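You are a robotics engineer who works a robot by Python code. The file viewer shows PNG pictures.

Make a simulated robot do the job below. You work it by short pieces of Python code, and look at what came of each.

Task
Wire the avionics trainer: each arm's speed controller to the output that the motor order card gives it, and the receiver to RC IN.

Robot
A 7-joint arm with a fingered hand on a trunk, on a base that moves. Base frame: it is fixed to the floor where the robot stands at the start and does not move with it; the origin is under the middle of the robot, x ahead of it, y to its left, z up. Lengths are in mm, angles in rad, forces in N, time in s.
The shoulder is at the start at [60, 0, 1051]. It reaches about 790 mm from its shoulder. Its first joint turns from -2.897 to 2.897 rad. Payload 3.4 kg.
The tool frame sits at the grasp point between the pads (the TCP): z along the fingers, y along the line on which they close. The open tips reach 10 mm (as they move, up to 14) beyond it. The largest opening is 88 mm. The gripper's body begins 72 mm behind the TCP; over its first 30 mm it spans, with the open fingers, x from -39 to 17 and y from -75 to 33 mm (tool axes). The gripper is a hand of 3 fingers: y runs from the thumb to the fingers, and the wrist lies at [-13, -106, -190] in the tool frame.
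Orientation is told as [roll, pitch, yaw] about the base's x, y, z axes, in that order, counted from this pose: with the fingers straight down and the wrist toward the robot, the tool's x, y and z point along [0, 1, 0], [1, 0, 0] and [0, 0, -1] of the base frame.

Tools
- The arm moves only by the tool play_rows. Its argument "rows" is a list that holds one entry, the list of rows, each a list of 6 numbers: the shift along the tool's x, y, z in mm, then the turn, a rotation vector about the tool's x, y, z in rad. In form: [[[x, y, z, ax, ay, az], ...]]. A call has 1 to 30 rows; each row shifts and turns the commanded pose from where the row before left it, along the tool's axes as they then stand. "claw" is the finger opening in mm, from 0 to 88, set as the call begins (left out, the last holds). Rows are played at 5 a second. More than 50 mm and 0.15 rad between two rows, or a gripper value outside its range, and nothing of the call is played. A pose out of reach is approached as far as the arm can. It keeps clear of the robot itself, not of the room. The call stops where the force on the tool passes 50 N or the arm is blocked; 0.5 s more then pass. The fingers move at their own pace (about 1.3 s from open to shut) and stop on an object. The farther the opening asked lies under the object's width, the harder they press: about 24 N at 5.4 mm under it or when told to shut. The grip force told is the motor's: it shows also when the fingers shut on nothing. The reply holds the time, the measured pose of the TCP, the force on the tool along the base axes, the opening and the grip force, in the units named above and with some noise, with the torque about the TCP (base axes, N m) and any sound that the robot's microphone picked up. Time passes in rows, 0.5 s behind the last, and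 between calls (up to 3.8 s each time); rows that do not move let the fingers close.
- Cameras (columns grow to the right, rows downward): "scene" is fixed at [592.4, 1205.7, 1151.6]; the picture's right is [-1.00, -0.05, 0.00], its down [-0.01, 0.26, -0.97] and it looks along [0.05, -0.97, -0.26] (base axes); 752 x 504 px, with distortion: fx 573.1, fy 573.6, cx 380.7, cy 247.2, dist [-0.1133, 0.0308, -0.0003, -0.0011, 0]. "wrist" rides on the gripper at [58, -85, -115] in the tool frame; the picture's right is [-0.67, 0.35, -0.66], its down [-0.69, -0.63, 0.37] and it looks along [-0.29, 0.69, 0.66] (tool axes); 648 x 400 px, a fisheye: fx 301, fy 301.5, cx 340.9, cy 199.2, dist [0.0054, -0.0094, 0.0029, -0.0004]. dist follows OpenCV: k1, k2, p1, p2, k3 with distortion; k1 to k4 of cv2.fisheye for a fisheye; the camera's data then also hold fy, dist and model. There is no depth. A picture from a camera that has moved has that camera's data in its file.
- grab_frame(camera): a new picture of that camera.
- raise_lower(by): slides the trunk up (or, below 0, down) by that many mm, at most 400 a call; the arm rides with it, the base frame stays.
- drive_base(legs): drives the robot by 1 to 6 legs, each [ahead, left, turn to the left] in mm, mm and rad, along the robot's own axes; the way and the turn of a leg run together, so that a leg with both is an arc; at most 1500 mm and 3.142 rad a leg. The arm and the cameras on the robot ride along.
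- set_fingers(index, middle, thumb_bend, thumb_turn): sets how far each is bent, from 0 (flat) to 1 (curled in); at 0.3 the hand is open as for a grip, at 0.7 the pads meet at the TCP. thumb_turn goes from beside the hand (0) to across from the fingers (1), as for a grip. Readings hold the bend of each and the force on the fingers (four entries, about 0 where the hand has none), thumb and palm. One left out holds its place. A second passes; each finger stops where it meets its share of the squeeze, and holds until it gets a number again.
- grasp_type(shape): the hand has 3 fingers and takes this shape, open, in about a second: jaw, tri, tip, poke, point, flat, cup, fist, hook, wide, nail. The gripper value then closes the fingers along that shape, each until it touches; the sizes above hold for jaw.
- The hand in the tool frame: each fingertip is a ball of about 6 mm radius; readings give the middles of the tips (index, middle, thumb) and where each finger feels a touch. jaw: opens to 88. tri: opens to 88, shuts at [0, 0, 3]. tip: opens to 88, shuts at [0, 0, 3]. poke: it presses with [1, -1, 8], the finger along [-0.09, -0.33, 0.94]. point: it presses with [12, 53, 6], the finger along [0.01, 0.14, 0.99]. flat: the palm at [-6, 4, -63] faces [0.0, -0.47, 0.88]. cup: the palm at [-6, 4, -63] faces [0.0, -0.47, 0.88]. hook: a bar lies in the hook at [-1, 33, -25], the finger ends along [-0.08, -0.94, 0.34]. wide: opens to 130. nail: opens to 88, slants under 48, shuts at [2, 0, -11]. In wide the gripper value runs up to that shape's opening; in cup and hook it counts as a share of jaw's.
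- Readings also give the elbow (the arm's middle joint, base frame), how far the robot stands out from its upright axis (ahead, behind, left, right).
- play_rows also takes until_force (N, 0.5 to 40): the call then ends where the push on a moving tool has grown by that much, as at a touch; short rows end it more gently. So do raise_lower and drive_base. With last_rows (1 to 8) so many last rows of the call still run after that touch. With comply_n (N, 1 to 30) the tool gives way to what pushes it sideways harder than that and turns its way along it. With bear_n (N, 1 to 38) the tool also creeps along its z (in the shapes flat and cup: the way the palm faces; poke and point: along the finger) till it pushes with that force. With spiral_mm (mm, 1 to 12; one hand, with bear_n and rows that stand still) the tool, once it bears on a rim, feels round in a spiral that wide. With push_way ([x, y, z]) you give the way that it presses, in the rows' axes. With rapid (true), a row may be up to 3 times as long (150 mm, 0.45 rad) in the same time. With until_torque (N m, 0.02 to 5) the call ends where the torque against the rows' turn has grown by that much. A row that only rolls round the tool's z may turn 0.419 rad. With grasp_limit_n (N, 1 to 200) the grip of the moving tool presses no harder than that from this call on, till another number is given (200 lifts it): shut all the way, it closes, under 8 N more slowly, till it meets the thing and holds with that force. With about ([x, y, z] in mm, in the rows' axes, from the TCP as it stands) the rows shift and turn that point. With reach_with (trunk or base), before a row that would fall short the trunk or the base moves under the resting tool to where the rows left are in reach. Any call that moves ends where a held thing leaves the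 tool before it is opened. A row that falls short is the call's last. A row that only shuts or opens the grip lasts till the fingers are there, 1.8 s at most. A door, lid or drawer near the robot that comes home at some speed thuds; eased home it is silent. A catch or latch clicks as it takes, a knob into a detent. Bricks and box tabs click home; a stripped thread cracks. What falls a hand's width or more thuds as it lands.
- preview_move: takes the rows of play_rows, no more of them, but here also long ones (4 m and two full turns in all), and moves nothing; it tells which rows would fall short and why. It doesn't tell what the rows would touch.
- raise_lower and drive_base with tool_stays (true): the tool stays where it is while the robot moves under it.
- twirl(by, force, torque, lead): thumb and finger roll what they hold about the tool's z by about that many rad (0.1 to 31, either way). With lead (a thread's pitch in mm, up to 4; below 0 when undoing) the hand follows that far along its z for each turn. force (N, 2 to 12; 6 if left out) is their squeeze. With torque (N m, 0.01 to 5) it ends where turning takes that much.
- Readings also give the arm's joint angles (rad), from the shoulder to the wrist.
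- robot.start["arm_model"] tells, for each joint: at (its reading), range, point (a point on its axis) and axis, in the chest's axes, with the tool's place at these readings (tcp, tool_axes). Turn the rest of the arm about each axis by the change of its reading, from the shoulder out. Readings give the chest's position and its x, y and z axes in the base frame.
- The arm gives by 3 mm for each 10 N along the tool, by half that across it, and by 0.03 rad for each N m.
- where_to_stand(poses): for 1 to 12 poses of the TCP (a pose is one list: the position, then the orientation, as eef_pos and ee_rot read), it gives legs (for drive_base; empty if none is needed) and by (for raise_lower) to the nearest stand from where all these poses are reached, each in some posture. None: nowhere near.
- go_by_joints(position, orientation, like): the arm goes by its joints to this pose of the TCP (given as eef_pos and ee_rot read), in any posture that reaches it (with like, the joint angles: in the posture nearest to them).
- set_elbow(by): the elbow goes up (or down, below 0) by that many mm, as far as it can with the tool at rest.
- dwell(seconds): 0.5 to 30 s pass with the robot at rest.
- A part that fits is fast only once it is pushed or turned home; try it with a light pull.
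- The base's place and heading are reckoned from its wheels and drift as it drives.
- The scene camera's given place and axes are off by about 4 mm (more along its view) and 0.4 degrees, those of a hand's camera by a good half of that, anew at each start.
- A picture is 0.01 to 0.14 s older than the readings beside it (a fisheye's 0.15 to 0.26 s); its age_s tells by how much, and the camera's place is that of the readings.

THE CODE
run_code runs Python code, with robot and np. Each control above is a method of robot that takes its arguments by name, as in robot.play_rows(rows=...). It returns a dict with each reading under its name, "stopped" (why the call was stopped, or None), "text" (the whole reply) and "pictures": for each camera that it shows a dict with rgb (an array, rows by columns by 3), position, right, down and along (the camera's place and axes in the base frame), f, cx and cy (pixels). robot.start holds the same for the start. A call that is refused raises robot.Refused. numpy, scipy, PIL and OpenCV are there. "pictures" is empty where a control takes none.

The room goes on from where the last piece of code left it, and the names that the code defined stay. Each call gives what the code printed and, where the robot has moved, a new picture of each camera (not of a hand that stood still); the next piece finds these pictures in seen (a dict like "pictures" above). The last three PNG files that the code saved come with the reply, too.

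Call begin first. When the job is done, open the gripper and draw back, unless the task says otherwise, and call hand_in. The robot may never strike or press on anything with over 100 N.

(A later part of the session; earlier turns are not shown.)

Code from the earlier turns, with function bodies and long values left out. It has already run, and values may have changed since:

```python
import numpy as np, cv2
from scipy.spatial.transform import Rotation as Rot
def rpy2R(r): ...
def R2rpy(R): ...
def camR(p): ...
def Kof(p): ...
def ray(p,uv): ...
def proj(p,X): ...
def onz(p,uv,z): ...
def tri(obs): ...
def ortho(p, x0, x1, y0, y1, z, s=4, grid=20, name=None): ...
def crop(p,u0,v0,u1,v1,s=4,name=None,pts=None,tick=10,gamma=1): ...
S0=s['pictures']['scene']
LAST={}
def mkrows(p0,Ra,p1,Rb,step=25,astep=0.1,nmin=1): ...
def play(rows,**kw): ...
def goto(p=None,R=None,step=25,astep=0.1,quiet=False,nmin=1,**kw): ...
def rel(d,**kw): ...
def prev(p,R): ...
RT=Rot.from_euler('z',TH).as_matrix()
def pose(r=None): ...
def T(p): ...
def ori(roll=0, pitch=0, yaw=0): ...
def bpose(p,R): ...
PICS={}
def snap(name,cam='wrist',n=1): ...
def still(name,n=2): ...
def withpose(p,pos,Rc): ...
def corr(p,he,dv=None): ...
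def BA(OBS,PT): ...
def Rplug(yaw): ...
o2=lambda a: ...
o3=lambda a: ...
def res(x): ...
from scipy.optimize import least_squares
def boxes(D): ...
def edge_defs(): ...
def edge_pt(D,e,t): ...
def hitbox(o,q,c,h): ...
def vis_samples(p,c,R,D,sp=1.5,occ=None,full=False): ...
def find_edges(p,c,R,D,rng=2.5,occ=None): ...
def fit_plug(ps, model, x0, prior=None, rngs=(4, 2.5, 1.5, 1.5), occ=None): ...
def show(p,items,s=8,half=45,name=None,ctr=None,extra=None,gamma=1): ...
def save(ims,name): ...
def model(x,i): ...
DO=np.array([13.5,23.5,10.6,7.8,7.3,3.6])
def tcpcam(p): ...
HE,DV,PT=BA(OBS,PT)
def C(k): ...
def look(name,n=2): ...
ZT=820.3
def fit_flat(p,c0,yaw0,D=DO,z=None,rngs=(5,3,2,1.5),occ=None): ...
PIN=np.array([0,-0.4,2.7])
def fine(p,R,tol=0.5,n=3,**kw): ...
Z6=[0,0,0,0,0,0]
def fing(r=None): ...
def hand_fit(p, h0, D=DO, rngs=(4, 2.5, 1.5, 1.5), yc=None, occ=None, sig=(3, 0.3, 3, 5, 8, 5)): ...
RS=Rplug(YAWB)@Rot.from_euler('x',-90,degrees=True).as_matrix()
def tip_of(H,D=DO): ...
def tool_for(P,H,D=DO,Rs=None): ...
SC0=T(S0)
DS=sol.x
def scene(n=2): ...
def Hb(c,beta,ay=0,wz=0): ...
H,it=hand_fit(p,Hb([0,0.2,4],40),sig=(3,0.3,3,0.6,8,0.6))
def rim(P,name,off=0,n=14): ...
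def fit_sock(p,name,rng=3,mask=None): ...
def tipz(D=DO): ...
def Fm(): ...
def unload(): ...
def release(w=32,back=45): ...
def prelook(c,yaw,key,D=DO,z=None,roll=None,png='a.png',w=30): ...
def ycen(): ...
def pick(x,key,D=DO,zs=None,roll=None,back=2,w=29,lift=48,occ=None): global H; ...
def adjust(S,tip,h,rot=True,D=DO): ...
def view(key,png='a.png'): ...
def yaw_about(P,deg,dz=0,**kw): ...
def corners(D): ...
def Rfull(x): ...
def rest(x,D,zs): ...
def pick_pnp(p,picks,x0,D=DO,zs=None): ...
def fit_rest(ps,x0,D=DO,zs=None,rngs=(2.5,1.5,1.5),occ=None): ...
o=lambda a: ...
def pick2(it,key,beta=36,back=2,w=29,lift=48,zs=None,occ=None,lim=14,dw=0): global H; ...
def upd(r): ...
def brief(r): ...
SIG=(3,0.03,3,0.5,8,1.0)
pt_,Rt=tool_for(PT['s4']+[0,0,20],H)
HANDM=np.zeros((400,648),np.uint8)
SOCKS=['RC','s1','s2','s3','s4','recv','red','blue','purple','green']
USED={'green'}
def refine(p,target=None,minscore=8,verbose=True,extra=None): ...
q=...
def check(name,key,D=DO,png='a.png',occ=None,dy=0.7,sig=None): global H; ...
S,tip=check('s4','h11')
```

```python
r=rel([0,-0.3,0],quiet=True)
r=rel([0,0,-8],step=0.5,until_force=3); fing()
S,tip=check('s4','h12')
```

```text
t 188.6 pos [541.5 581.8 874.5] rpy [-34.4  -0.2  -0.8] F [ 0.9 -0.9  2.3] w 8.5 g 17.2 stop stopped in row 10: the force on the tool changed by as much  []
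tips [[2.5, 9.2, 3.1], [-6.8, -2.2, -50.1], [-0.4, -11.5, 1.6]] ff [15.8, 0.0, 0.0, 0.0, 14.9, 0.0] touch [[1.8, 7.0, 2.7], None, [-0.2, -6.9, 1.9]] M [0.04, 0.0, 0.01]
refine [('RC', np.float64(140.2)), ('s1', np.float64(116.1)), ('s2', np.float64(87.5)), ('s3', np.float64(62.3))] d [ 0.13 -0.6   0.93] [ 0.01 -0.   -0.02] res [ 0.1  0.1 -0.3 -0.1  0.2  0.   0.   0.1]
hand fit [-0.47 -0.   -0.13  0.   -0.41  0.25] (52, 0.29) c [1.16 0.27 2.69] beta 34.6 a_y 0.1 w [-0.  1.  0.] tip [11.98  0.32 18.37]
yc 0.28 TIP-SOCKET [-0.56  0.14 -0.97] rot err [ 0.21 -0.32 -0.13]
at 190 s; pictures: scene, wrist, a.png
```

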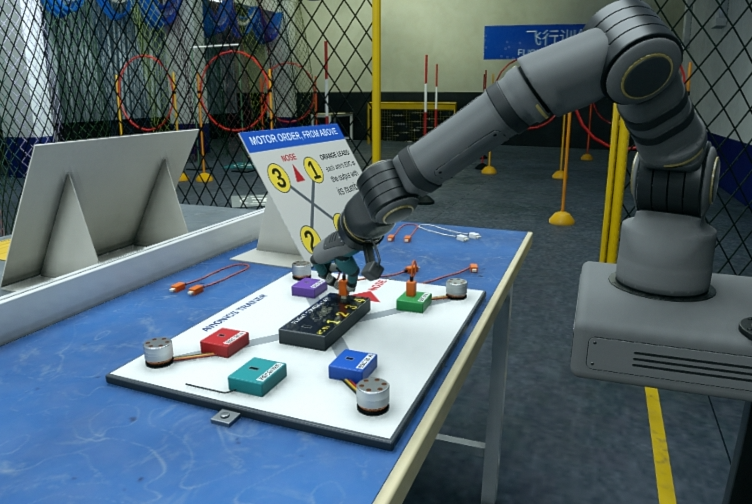

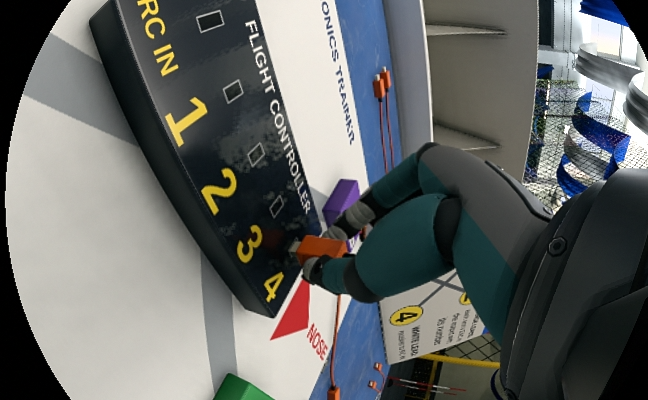

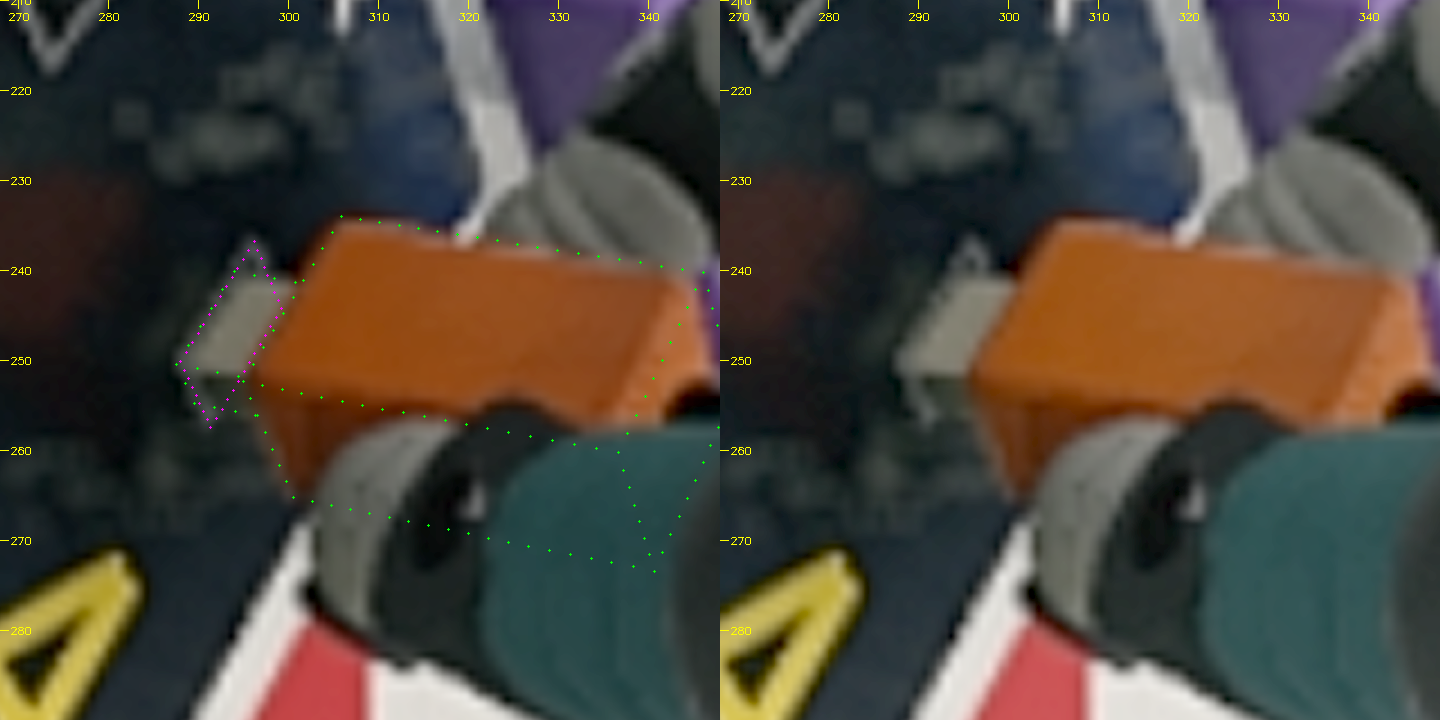

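```python
print(Fm())
r=rel([0,0,2.5],nmin=2,quiet=True)
r=rel([0.9,-0.9,0],nmin=2,quiet=True)
S,tip=check('s4','h13',png='a.png')
r=rel([0,0,-8],step=0.5,until_force=3); fing()
S,tip=check('s4','h14',png='b.png'); print(Fm())
```

```text
[ 0.59 -0.29  1.58]
refine [('RC', np.float64(149.0)), ('s1', np.float64(126.0)), ('s2', np.float64(95.2)), ('s3', np.float64(73.2)), ('s4', np.float64(25.9))] d [ 1.06 -0.34  0.09] [ 0.01 -0.01 -0.04] res [ 0.1  0.1 -0.2 -0.   0.1 -0.1  0.1  0.1 -0.1 -0. ]
hand fit [ 0.04  0.    0.8  -0.02  1.43  0.35] (54, 0.19) c [ 1.61 -0.32  2.67] beta 36.0 a_y 0.2 w [-0.01  1.   -0.  ] tip [12.81 -0.25 18.08]
yc -0.33 TIP-SOCKET [-0.61 -0.03  2.05] rot err [ 1.64 -0.41 -0.21]
t 195.5 pos [543.1 579.8 876.4] rpy [-34.4  -0.2  -0.8] F [ 2.  -0.1  0.5] w 8.3 g 14.9 stop stopped in row 11: the force on the tool changed by as much  []
tips [[2.1, 10.3, 3.2], [-6.8, -2.2, -50.1], [-0.3, -11.2, 1.8]] ff [14.1, 0.1, 0.0, 0.0, 13.5, 0.0] touch [[1.8, 6.5, 3.3], None, [-0.6, -6.8, 2.7]] M [-0.01, -0.04, -0.04]
refine [('s1', np.float64(114.5)), ('s2', np.float64(85.4)), ('s3', np.float64(60.8))] d [-0.1   0.78  0.12] [-0.03  0.    0.02] res [-0.3  0.   0.2 -0.1  0.1  0.1]
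hand fit [ 0.06 -0.   -0.79  0.08  1.64 -0.09] (50, 0.27) c [ 1.74 -0.43  1.74] beta 37.7 a_y -0.1 w [0. 1. 0.] tip [13.38 -0.47 16.83]
yc -0.43 TIP-SOCKET [-0.33  0.91 -0.41] rot err [3.25 0.02 0.15]
[-0.9  -0.15  1.09]
at 197 s; pictures: scene, wrist, a.png, b.png
```

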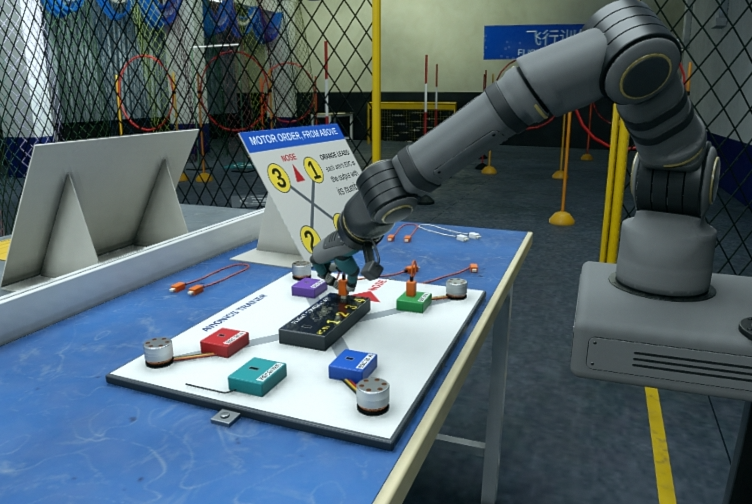

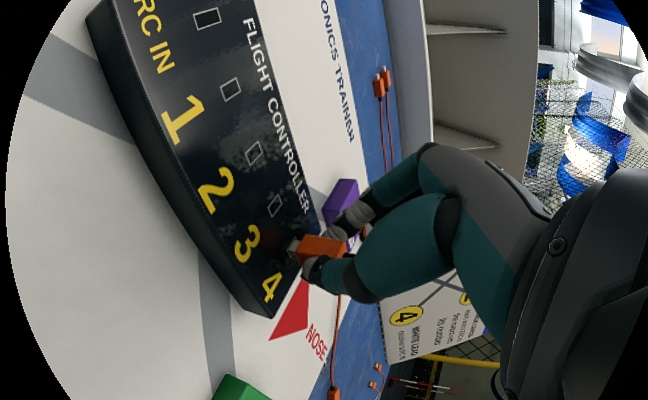

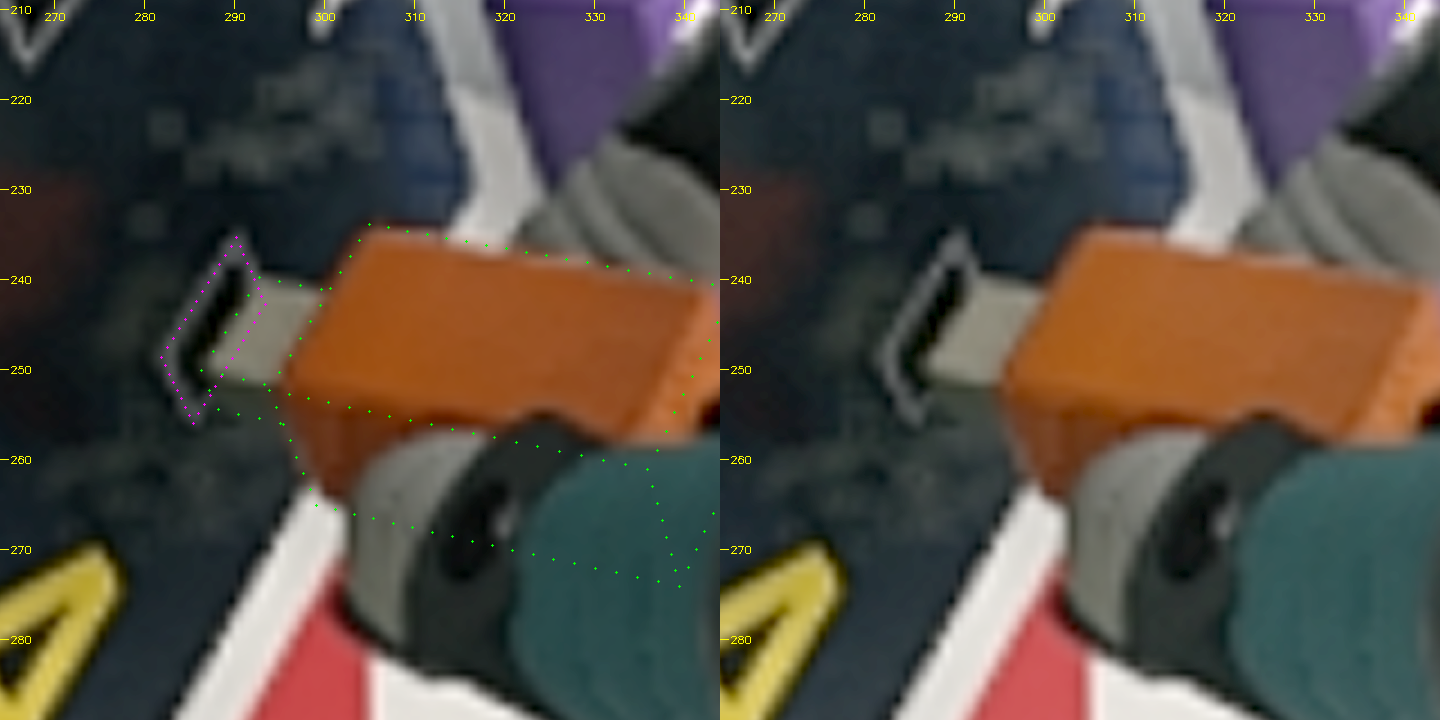

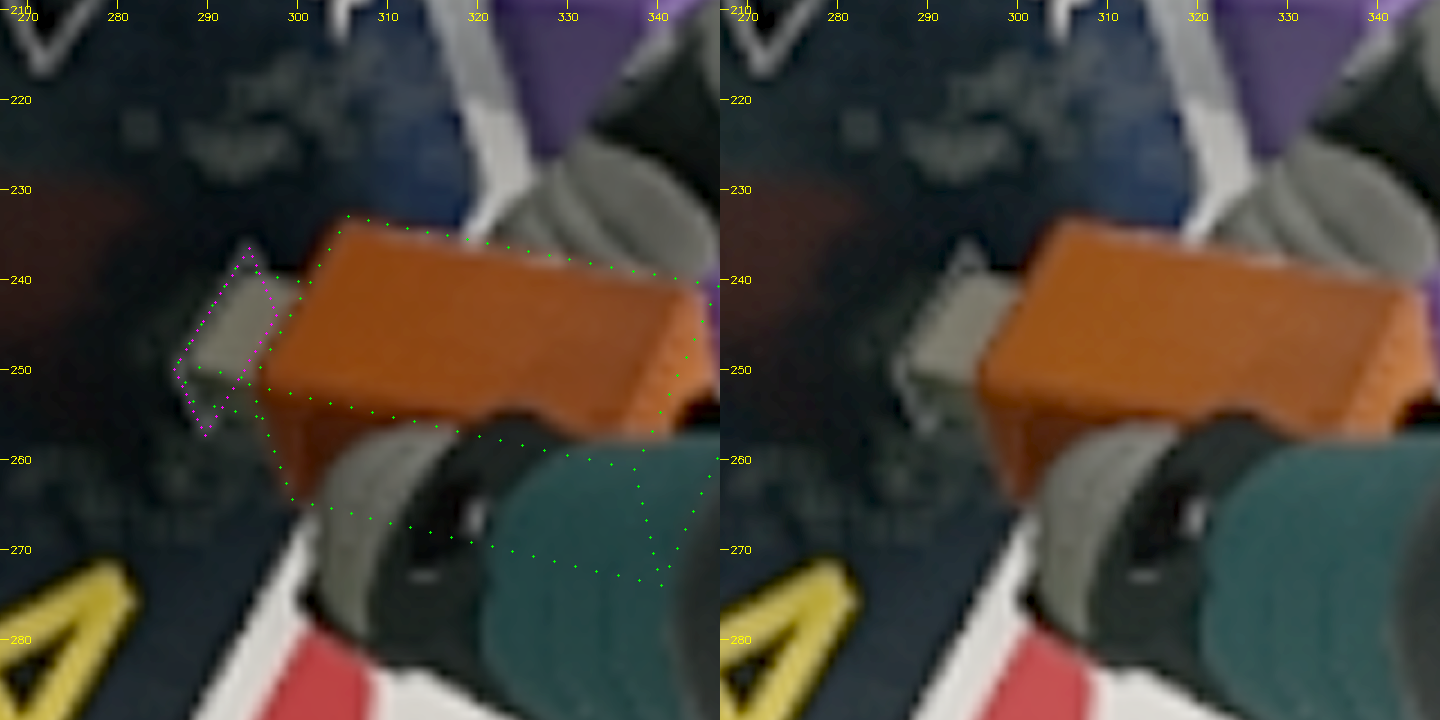

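```python
r=rel([0,0,-9],step=0.6,until_force=8); fing()
S,tip=check('s4','h15',png='a.png'); print(Fm())
```

```text
t 200.5 pos [542.1 578.8 872.3] rpy [-34.4  -0.2  -0.8] F [-0.1 -0.4  3.3] w 8.4 g 18.9 stop stopped in row 15: the force on the tool changed by as much  []
tips [[1.0, 10.0, 2.7], [-6.8, -2.2, -50.1], [-0.3, -11.4, 2.0]] ff [18.7, 0.0, 0.1, 0.0, 18.9, 0.1] touch [[1.8, 7.4, 3.3], None, [0.3, -6.7, 1.1]] M [0.03, 0.03, 0.01]
refine [('s1', np.float64(121.3)), ('s2', np.float64(87.1)), ('s3', np.float64(67.6))] d [ 0.38  1.31 -0.16] [-0.03 -0.    0.02] res [-0.2  0.1  0.2 -0.1  0.  -0. ]
hand fit [-0.29  0.   -0.6  -0.02 -2.69  0.17] (43, 0.21) c [0.72 0.65 2.61] beta 35.0 a_y 0.1 w [-0.  1. -0.] tip [11.64  0.69 18.22]
yc 0.65 TIP-SOCKET [ 1.06 -1.3  -4.05] rot err [ 0.56 -0.29 -0.01]
[-0.21 -0.33  3.9 ]
at 202 s; pictures: scene, wrist, a.png
```

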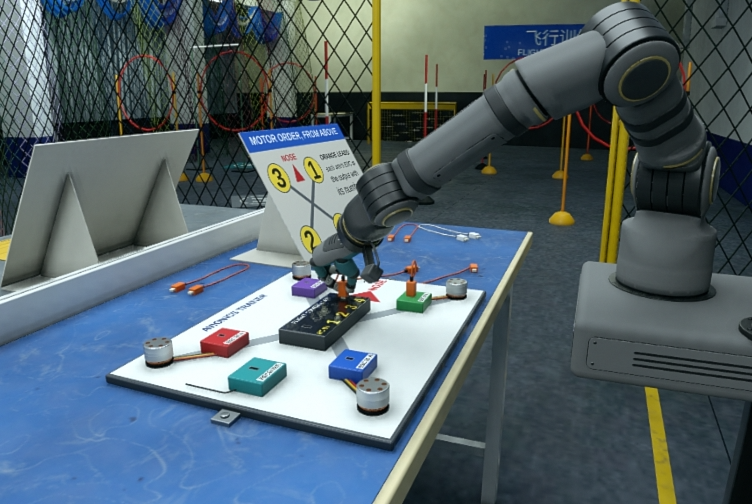

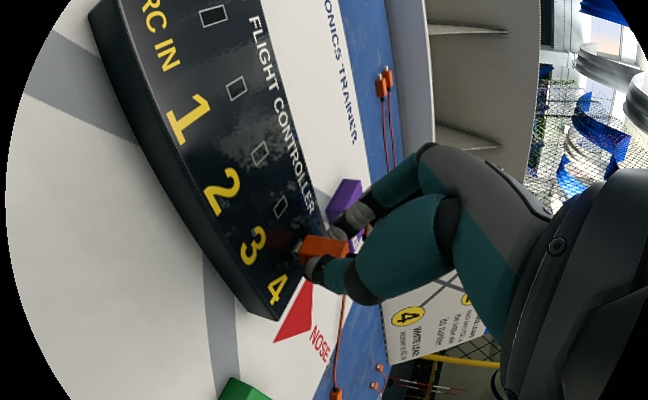

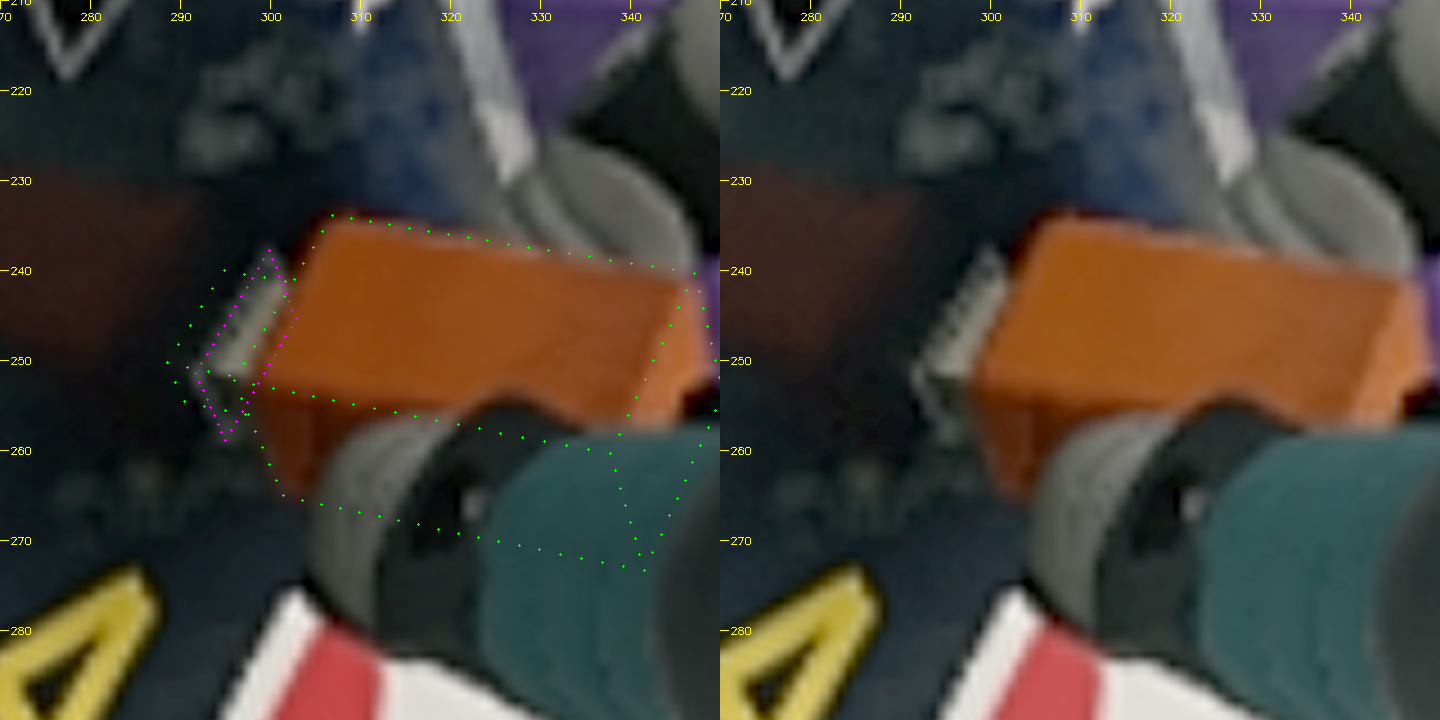

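```python
r=rel([0,0,-10],step=0.6,until_force=14,grasp_limit_n=24); fing()
view('h16'); print(Fm())
```

```text
t 205.7 pos [542.6 580.9 866.9] rpy [-34.3  -0.3  -0.8] F [-1.4  2.4 15.6] w 8.4 g 23.9 stop  ['heard: snap']
tips [[1.0, 10.0, 2.7], [-6.8, -2.2, -50.1], [-0.3, -11.4, 2.0]] ff [22.8, 0.0, 0.1, 0.0, 25.2, 0.1] touch [[0.3, 6.1, 3.1], None, [-0.7, -8.0, 1.5]] M [-0.02, 0.01, -0.03]
[-2.4   2.29 15.55]
at 207 s; pictures: scene, wrist, a.png
```

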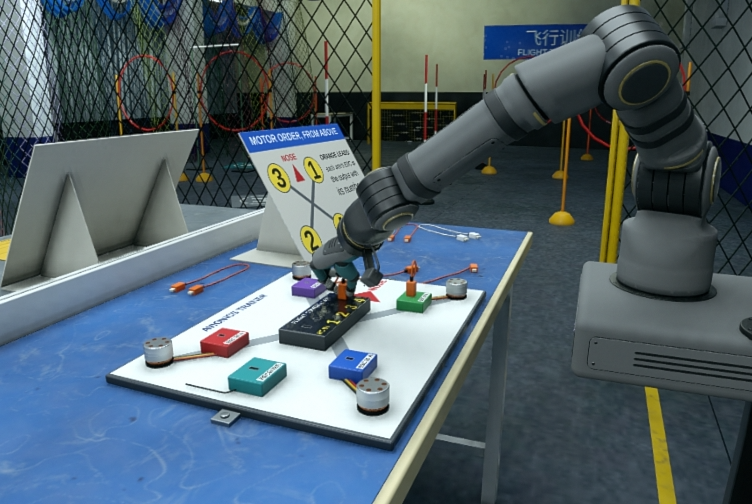

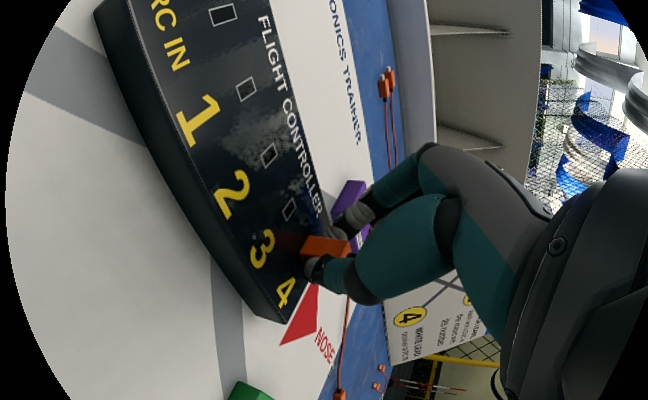

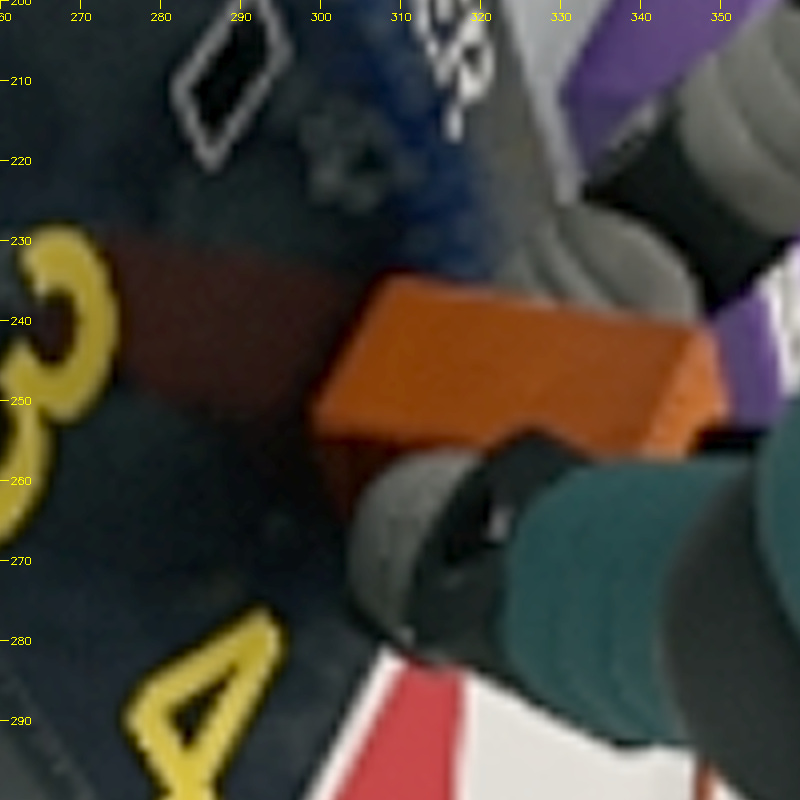

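```python
USED.add('s4')
unload(); release(w=30)
r=rel([0,0,70],step=20)
r=goto([540,440,1000],ori(10,0,0),step=30); p=look('o1')
ortho(p,340,760,0,620,824,s=2.2,grid=20,name='a.png');
```

```text
unloaded [-0.02  3.46  4.52]
t 211.6 pos [543.7 579.1 868.3] rpy [-34.3  -0.2  -1. ] F [-0.1  0.4 -0.3] w 31.2 g 0.2 stop  []
t 213.5 pos [541.2 605.4 914.6] rpy [-34.3  -0.1  -1. ] F [-0.   1.  -0.7] w 31.2 g 0.0 stop  []
t 214.9 pos [543.9 604.3 983.8] rpy [-34.3  -0.2  -1. ] F [ 0.2  0.4 -0.9] w 31.2 g 0.2 stop  []
t 217.4 pos [ 538.7  437.4 1002.1] rpy [ 9.9 -0.2  0.3] F [-0.2 -0.3 -0.5] w 31.2 g 0.0 stop  []
at 218 s; pictures: scene, wrist, a.png
```

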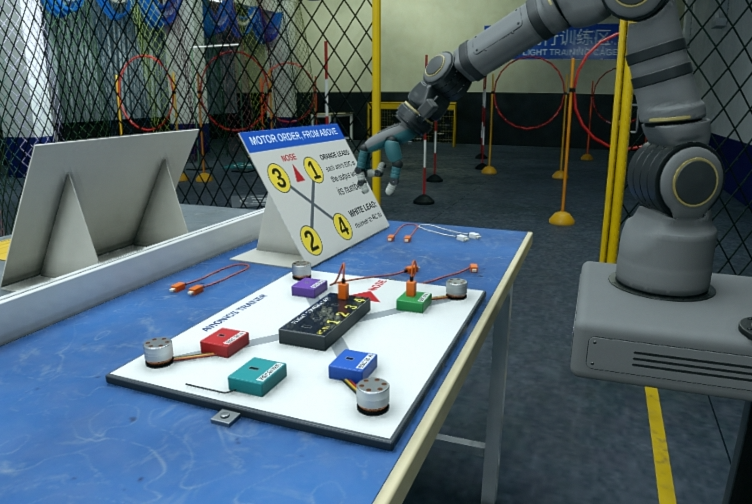

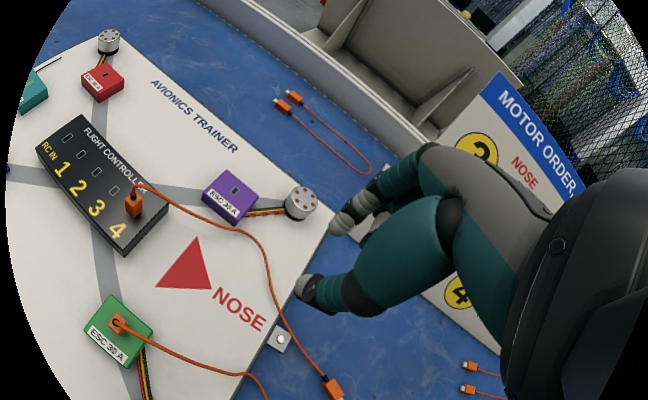

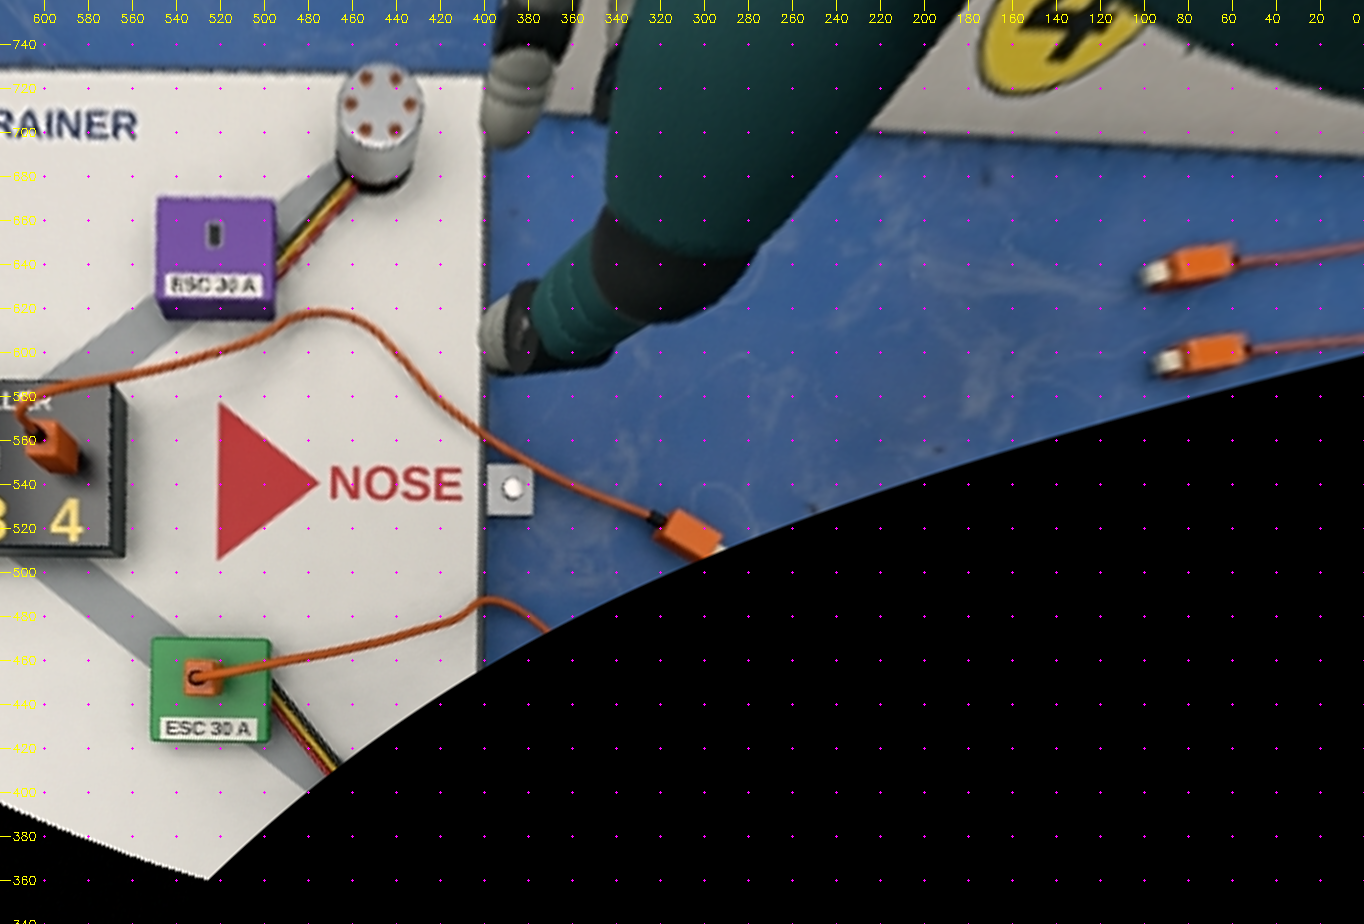

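```python
sc=scene(); sb=snap('s','scene'); 
crop(sc,540,230,752,420,s=4,name='a.png',tick=20); crop(S0,560,190,752,504,s=3,name='b.png',tick=20)
for nm,p_,R_ in [('L4 far',[636,70,829],ori(54,0,7)),('L3 near',[850,560,829],ori(54,0,0)),('L3 far',[890,560,829],ori(54,0,0))]:
    print(nm,robot.where_to_stand(poses=[bpose(p_,R_)])['text'])
ortho(C('v9'),760,960,360,660,826,s=4,grid=20,name='c.png');
```

```text
L4 far legs: [[75.0, -375.0, 0.0]]
by: 0.0
L3 near legs: [[225.0, 0.0, 0.0]]
by: -200.0
L3 far legs: [[300.0, 0.0, 0.0]]
by: -200.0
at 218 s; pictures: scene, wrist, a.png, b.png, c.png
```

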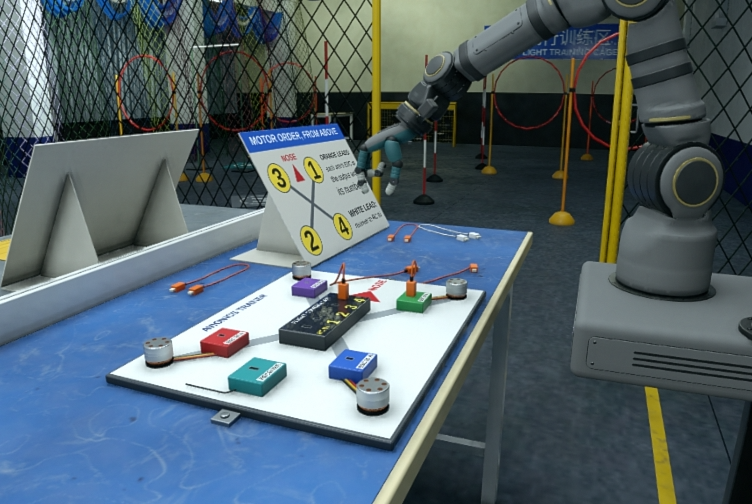

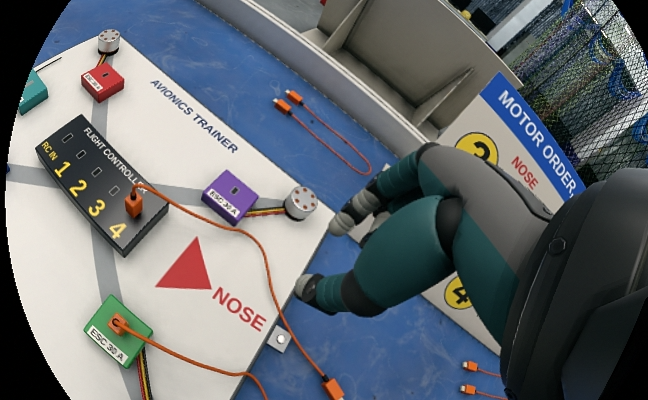

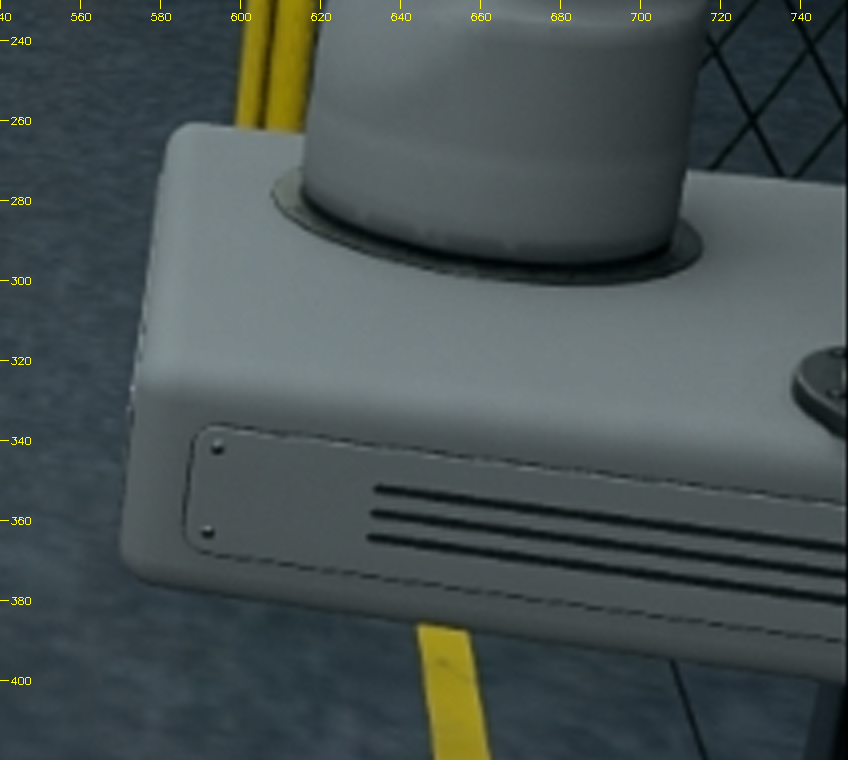

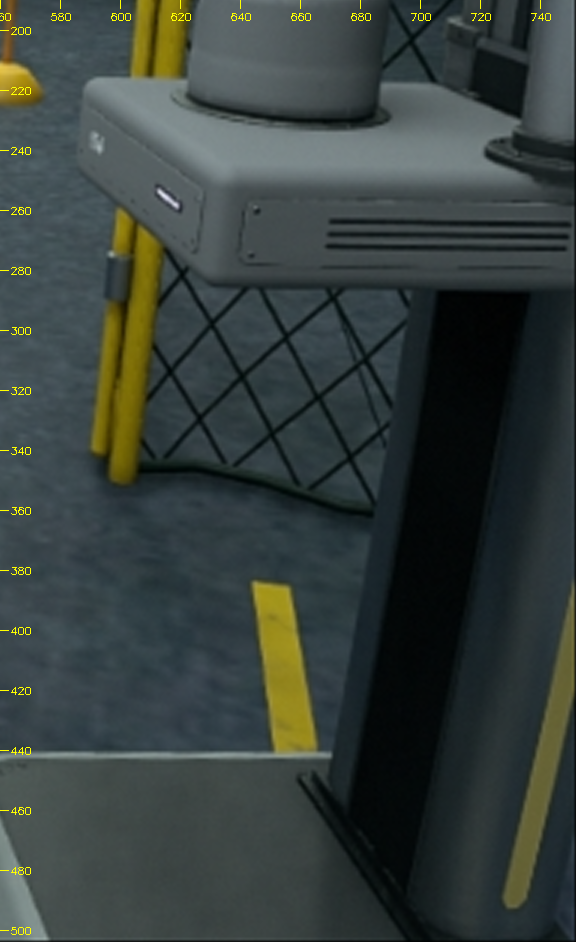

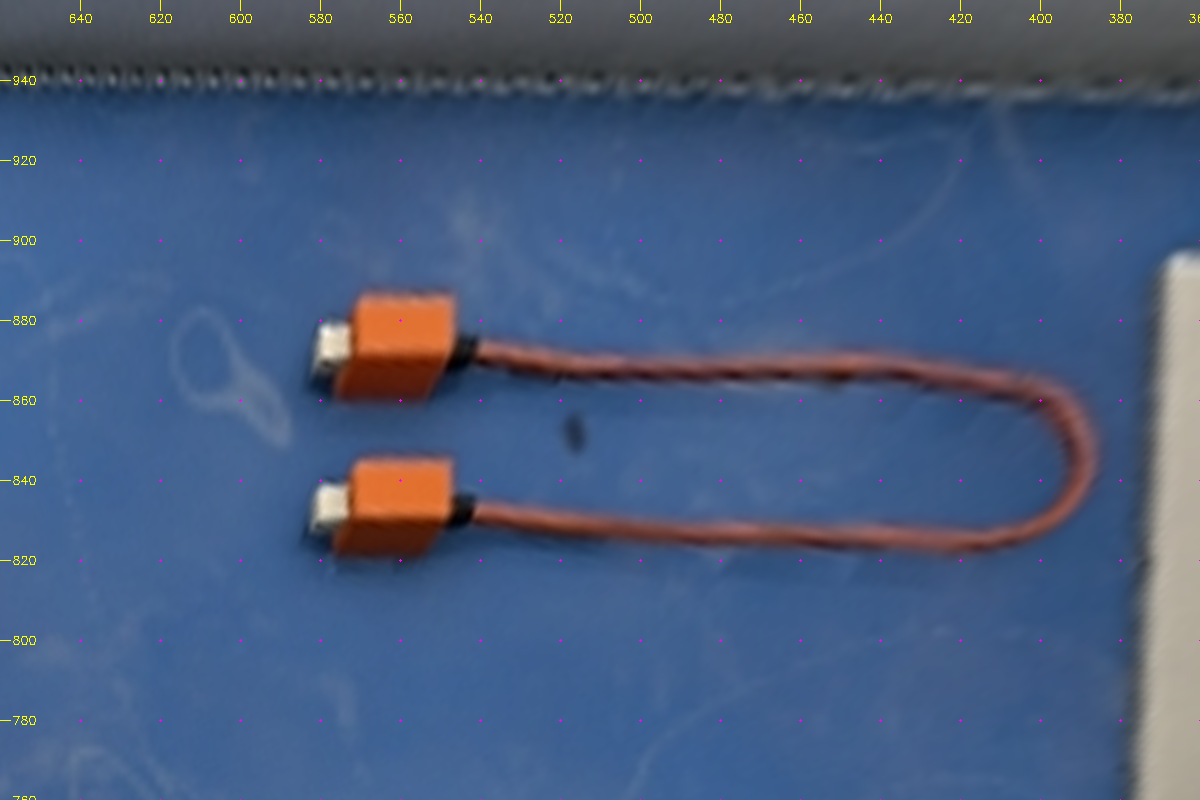

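```python
def view_pose(X,R,uv=(275,235),dist=190):
    p=corr(tcpcam(dict(PICS['p3'],tcp=np.zeros(3),R=R)),HE)
    return np.array(X,float)-(p['position']+ray(p,uv)[0]*dist)
def find_orange(p,near,z,rad=25):
    im=p['rgb'].astype(float); o=((im[...,0]-im[...,2])/(im[...,0]+im[...,2]+10)>0.42)&(im[...,0]>1.35*im[...,1])
    o=cv2.morphologyEx(o.astype(np.uint8),cv2.MORPH_OPEN,cv2.getStructuringElement(cv2.MORPH_ELLIPSE,(9,9)))
    n,lab,st,ce=cv2.connectedComponentsWithStats(o); best=None
    for i in range(1,n):
        X=onz(p,ce[i],z)[0]; d=np.linalg.norm(X[:2]-near[:2])
        if d<rad and (best is None or d<best[0]): best=(d,X)
    return None if best is None else best[1]
def locate(p,near,yaws,D=DO,zs=None,auto=True,occ=None):
    zs=ZT if zs is None else zs; near=np.array(near,float)
    X=find_orange(p,near,zs+5.4) if auto else None
    X=near if X is None else X; out=[]
    for y in yaws:
        x,q,it=fit_flat(p,X,y,D=D,z=zs+5.4,rngs=(4,3,2,1.5),occ=occ); out.append((q[0]/(1+3*q[1]),x,q,it))
    _,x,q,it=max(out,key=lambda a:a[0]); print('located',x,q); return x,it
Rd=ori(-15,0,0)
pv=view_pose([616,70,826],Rd,dist=200); print(pv, prev(pv,Rd), prev([636,73,831],ori(-15,0,7)))
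r=goto([540,250,980],ori(0,0,0),step=30)
r=goto(pv,Rd,step=25); p=look('o2')
xa,ita=locate(p,[597,68],[7]); xb,itb=locate(p,[636,73],[7])
show(p,[ita,itb],half=60,s=6,name='a.png',ctr=proj(p,[616,70,826])[0]);
```

```text
[597.97  67.06 876.96] every row is in reach
fingertips at the last pose, as now bent (base frame): [[610.0, -123.0, 873.0], [589.0, -112.0, 916.0], [569.0, -110.0, 874.0]] every row is in reach
fingertips at the last pose, as now bent (base frame): [[649.0, -126.0, 827.0], [626.0, -118.0, 870.0], [606.0, -118.0, 828.0]]
t 220.2 pos [541.7 253.  978.8] rpy [ 0.1  0.3 -0.4] F [-0.7 -0.   0.2] w 31.2 g 0.1 stop  []
t 222.6 pos [597.6  69.6 877.4] rpy [-14.7   0.1   0.2] F [ 0.2 -0.4  0. ] w 31.2 g 0.1 stop  []
located [598.87  78.54   8.55] (108, 0.2)
located [638.6   84.12   8.43] (110, 0.15)
at 223 s; pictures: scene, wrist, a.png
```

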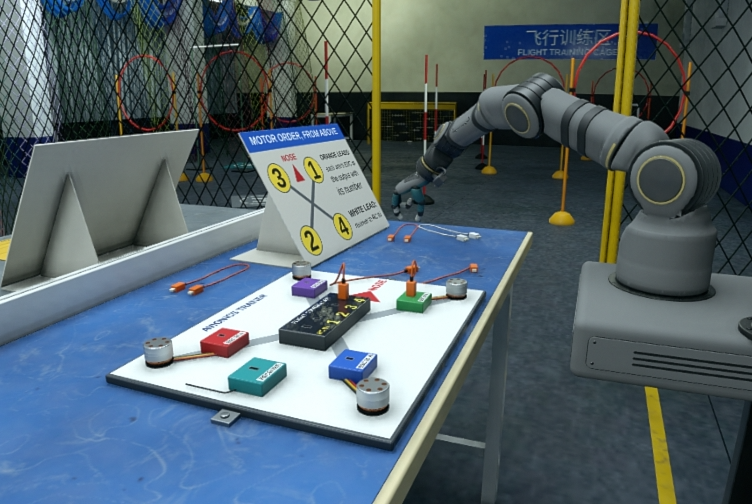

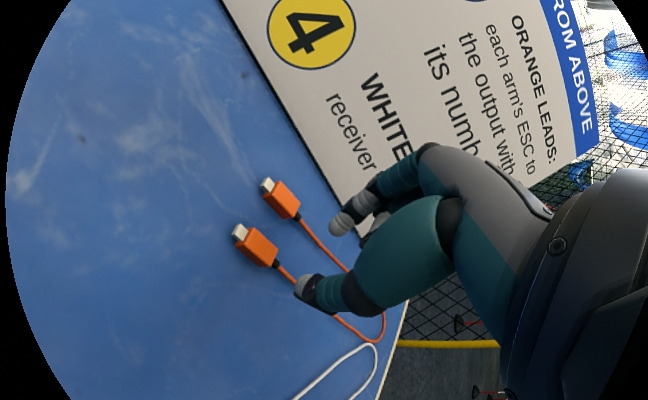

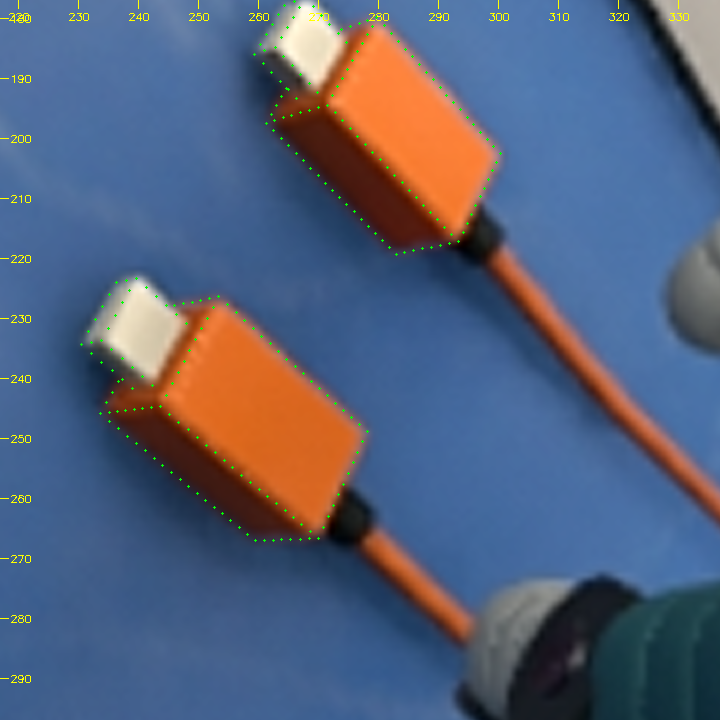

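```python
def grab_top(x,roll=0,pitch=0,flip=False,zs=None,w=29,lift=25,back=0):
    zs=ZT if zs is None else zs
    Rg=Rplug(x[2]+(180 if flip else 0))@ori(roll,pitch,0)
    pg=np.array([x[0],x[1],zs+7.5])+Rplug(x[2])@[0,-back,0]-Rg@PIN
    r=goto(pg+[0,0,35],Rg,step=20,claw=w,quiet=True,grasp_limit_n=19)
    r=fine(pg+[0,0,10],Rg,step=6,n=1,tol=1,until_force=3)
    if r['stopped']: return False
    r=goto(pg-[0,0,3],Rg,step=1,until_force=2,quiet=True); fing()
    if pose()[0][2]-pg[2]>3: print('odd touch height',pose()[0][2]-pg[2]); return False
    r=play([Z6]*3,claw=0); brief(r); fing()
    if r['gripper_width']<4: print('empty'); return False
    global ZG; ZG=pose()[0][2]-zs
    r=rel([0,0,lift],step=8); return r['gripper_width']>4
def put_top(xy,R,zs=None,w=29,h=25,up=35):
    zs=ZT if zs is None else zs
    P=np.array([xy[0],xy[1],0])-R@PIN; P[2]=zs+ZG
    r=goto(P+[0,0,h],R,step=12,astep=0.08,until_force=4)
    if r['stopped']: return False
    r=goto(P+[0,0,5],R,step=6,quiet=True,until_force=3)
    r=goto(P-[0,0,3],R,step=1,until_force=1.5,quiet=True)
    r=play([Z6]*3,claw=w); brief(r)
    r=rel([0,0,up],step=8); return True
ok=grab_top(xb,roll=-15)
if ok: print(put_top([628,300],ori(-15,0,-15)))
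```

```text
t 226.4 pos [639.5  84.6 840.9] rpy [-14.8   0.2   8.3] F [-0.2  0.5 -0.1] w 29.7 g 0.1 stop  []
t 229.6 pos [639.6  85.  830.6] rpy [-14.8   0.2   8.3] F [0.2 0.6 1.2] w 30.1 g 0.1 stop stopped in row 13: the force on the tool changed by as much  []
tips [[-0.2, 20.3, 2.7], [-6.9, -3.6, -40.2], [1.4, -21.1, 2.2]] ff [1.1, 0.0, 0.1, 0.0, 0.2, 0.0] touch [[2.3, 21.9, 9.9], None, [3.1, -23.6, 9.7]] M [0.03, 0.01, -0.02]
t 231.3 pos [639.5  85.  831.1] rpy [-14.8   0.1   8.3] F [ 0.1 -0.2  2.8] w 6.3 g 18.9 stop  []
tips [[0.9, 8.8, 3.3], [-7.6, -3.4, -44.8], [-0.5, -12.5, 2.0]] ff [20.6, 0.0, 0.1, 0.0, 17.6, 0.0] touch [[1.5, 5.2, 5.5], None, [0.2, -8.1, 1.7]] M [-0.01, -0.06, 0.01]
t 232.6 pos [638.7  85.2 855.1] rpy [-14.8   0.2   8.3] F [0.4 0.6 0.1] w 7.6 g 8.8 stop  []
t 241.7 pos [627.6 301.8 855.7] rpy [-15.   -0.7 -14.6] F [ 0.4 -0.3 -0.8] w 7.7 g 8.3 stop  []
t 245.4 pos [628.2 300.3 830.6] rpy [-15.2   0.  -15.1] F [0.5 0.5 2. ] w 8.9 g 10.2 stop stopped in row 8: the force on the tool changed by as much a []
t 247.2 pos [628.4 300.2 830.5] rpy [-15.1   0.  -15. ] F [-0.   0.4  0.5] w 29.9 g 0.1 stop  []
t 248.8 pos [628.6 298.9 865.9] rpy [-15.1   0.  -15. ] F [ 0.3 -0.  -0.6] w 30.2 g 0.0 stop  []
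True
at 249 s; pictures: scene, wrist
```

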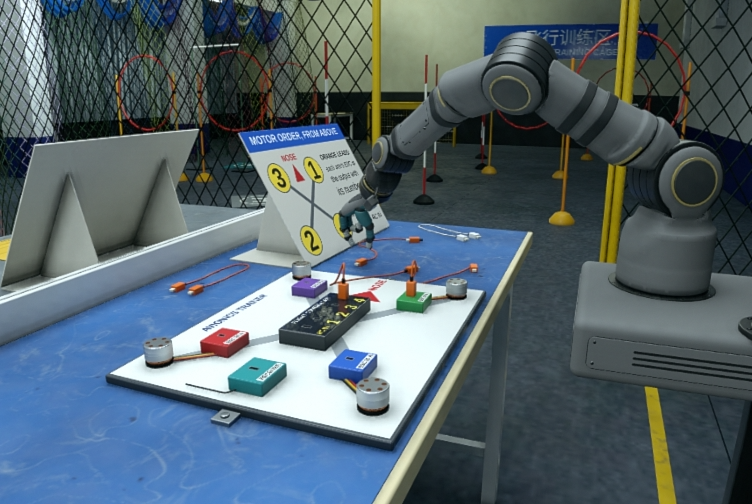

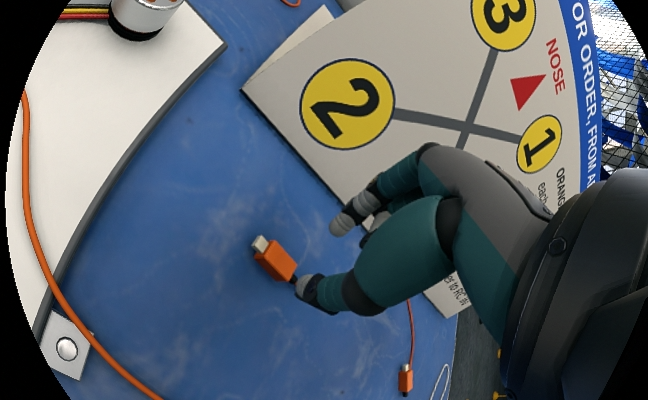

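```python
X=onz(corr(SC0,np.zeros(6),DS),[(414,239.5)],826)[0]; print(X)
Rd=ori(-10,0,0); pv=view_pose([590,85,826],Rd,dist=230)
r=goto(pose()[0]+[-30,0,50],Rd,step=25)
r=goto(pv,Rd,step=25); p=look('o3')
ortho(p,500,700,0,220,827,s=4,grid=20,name='a.png');
```

```text
[579.11  84.62 826.  ]
t 250.0 pos [598.5 298.5 915.4] rpy [-9.7  0.1 -0.1] F [ 0.6 -0.1 -0.1] w 30.2 g 0.1 stop  []
t 252.5 pos [557.9  88.9 900.3] rpy [-10.   0.  -0.] F [-0.1  0.2  0. ] w 30.2 g 0.0 stop  []
at 253 s; pictures: scene, wrist, a.png
```

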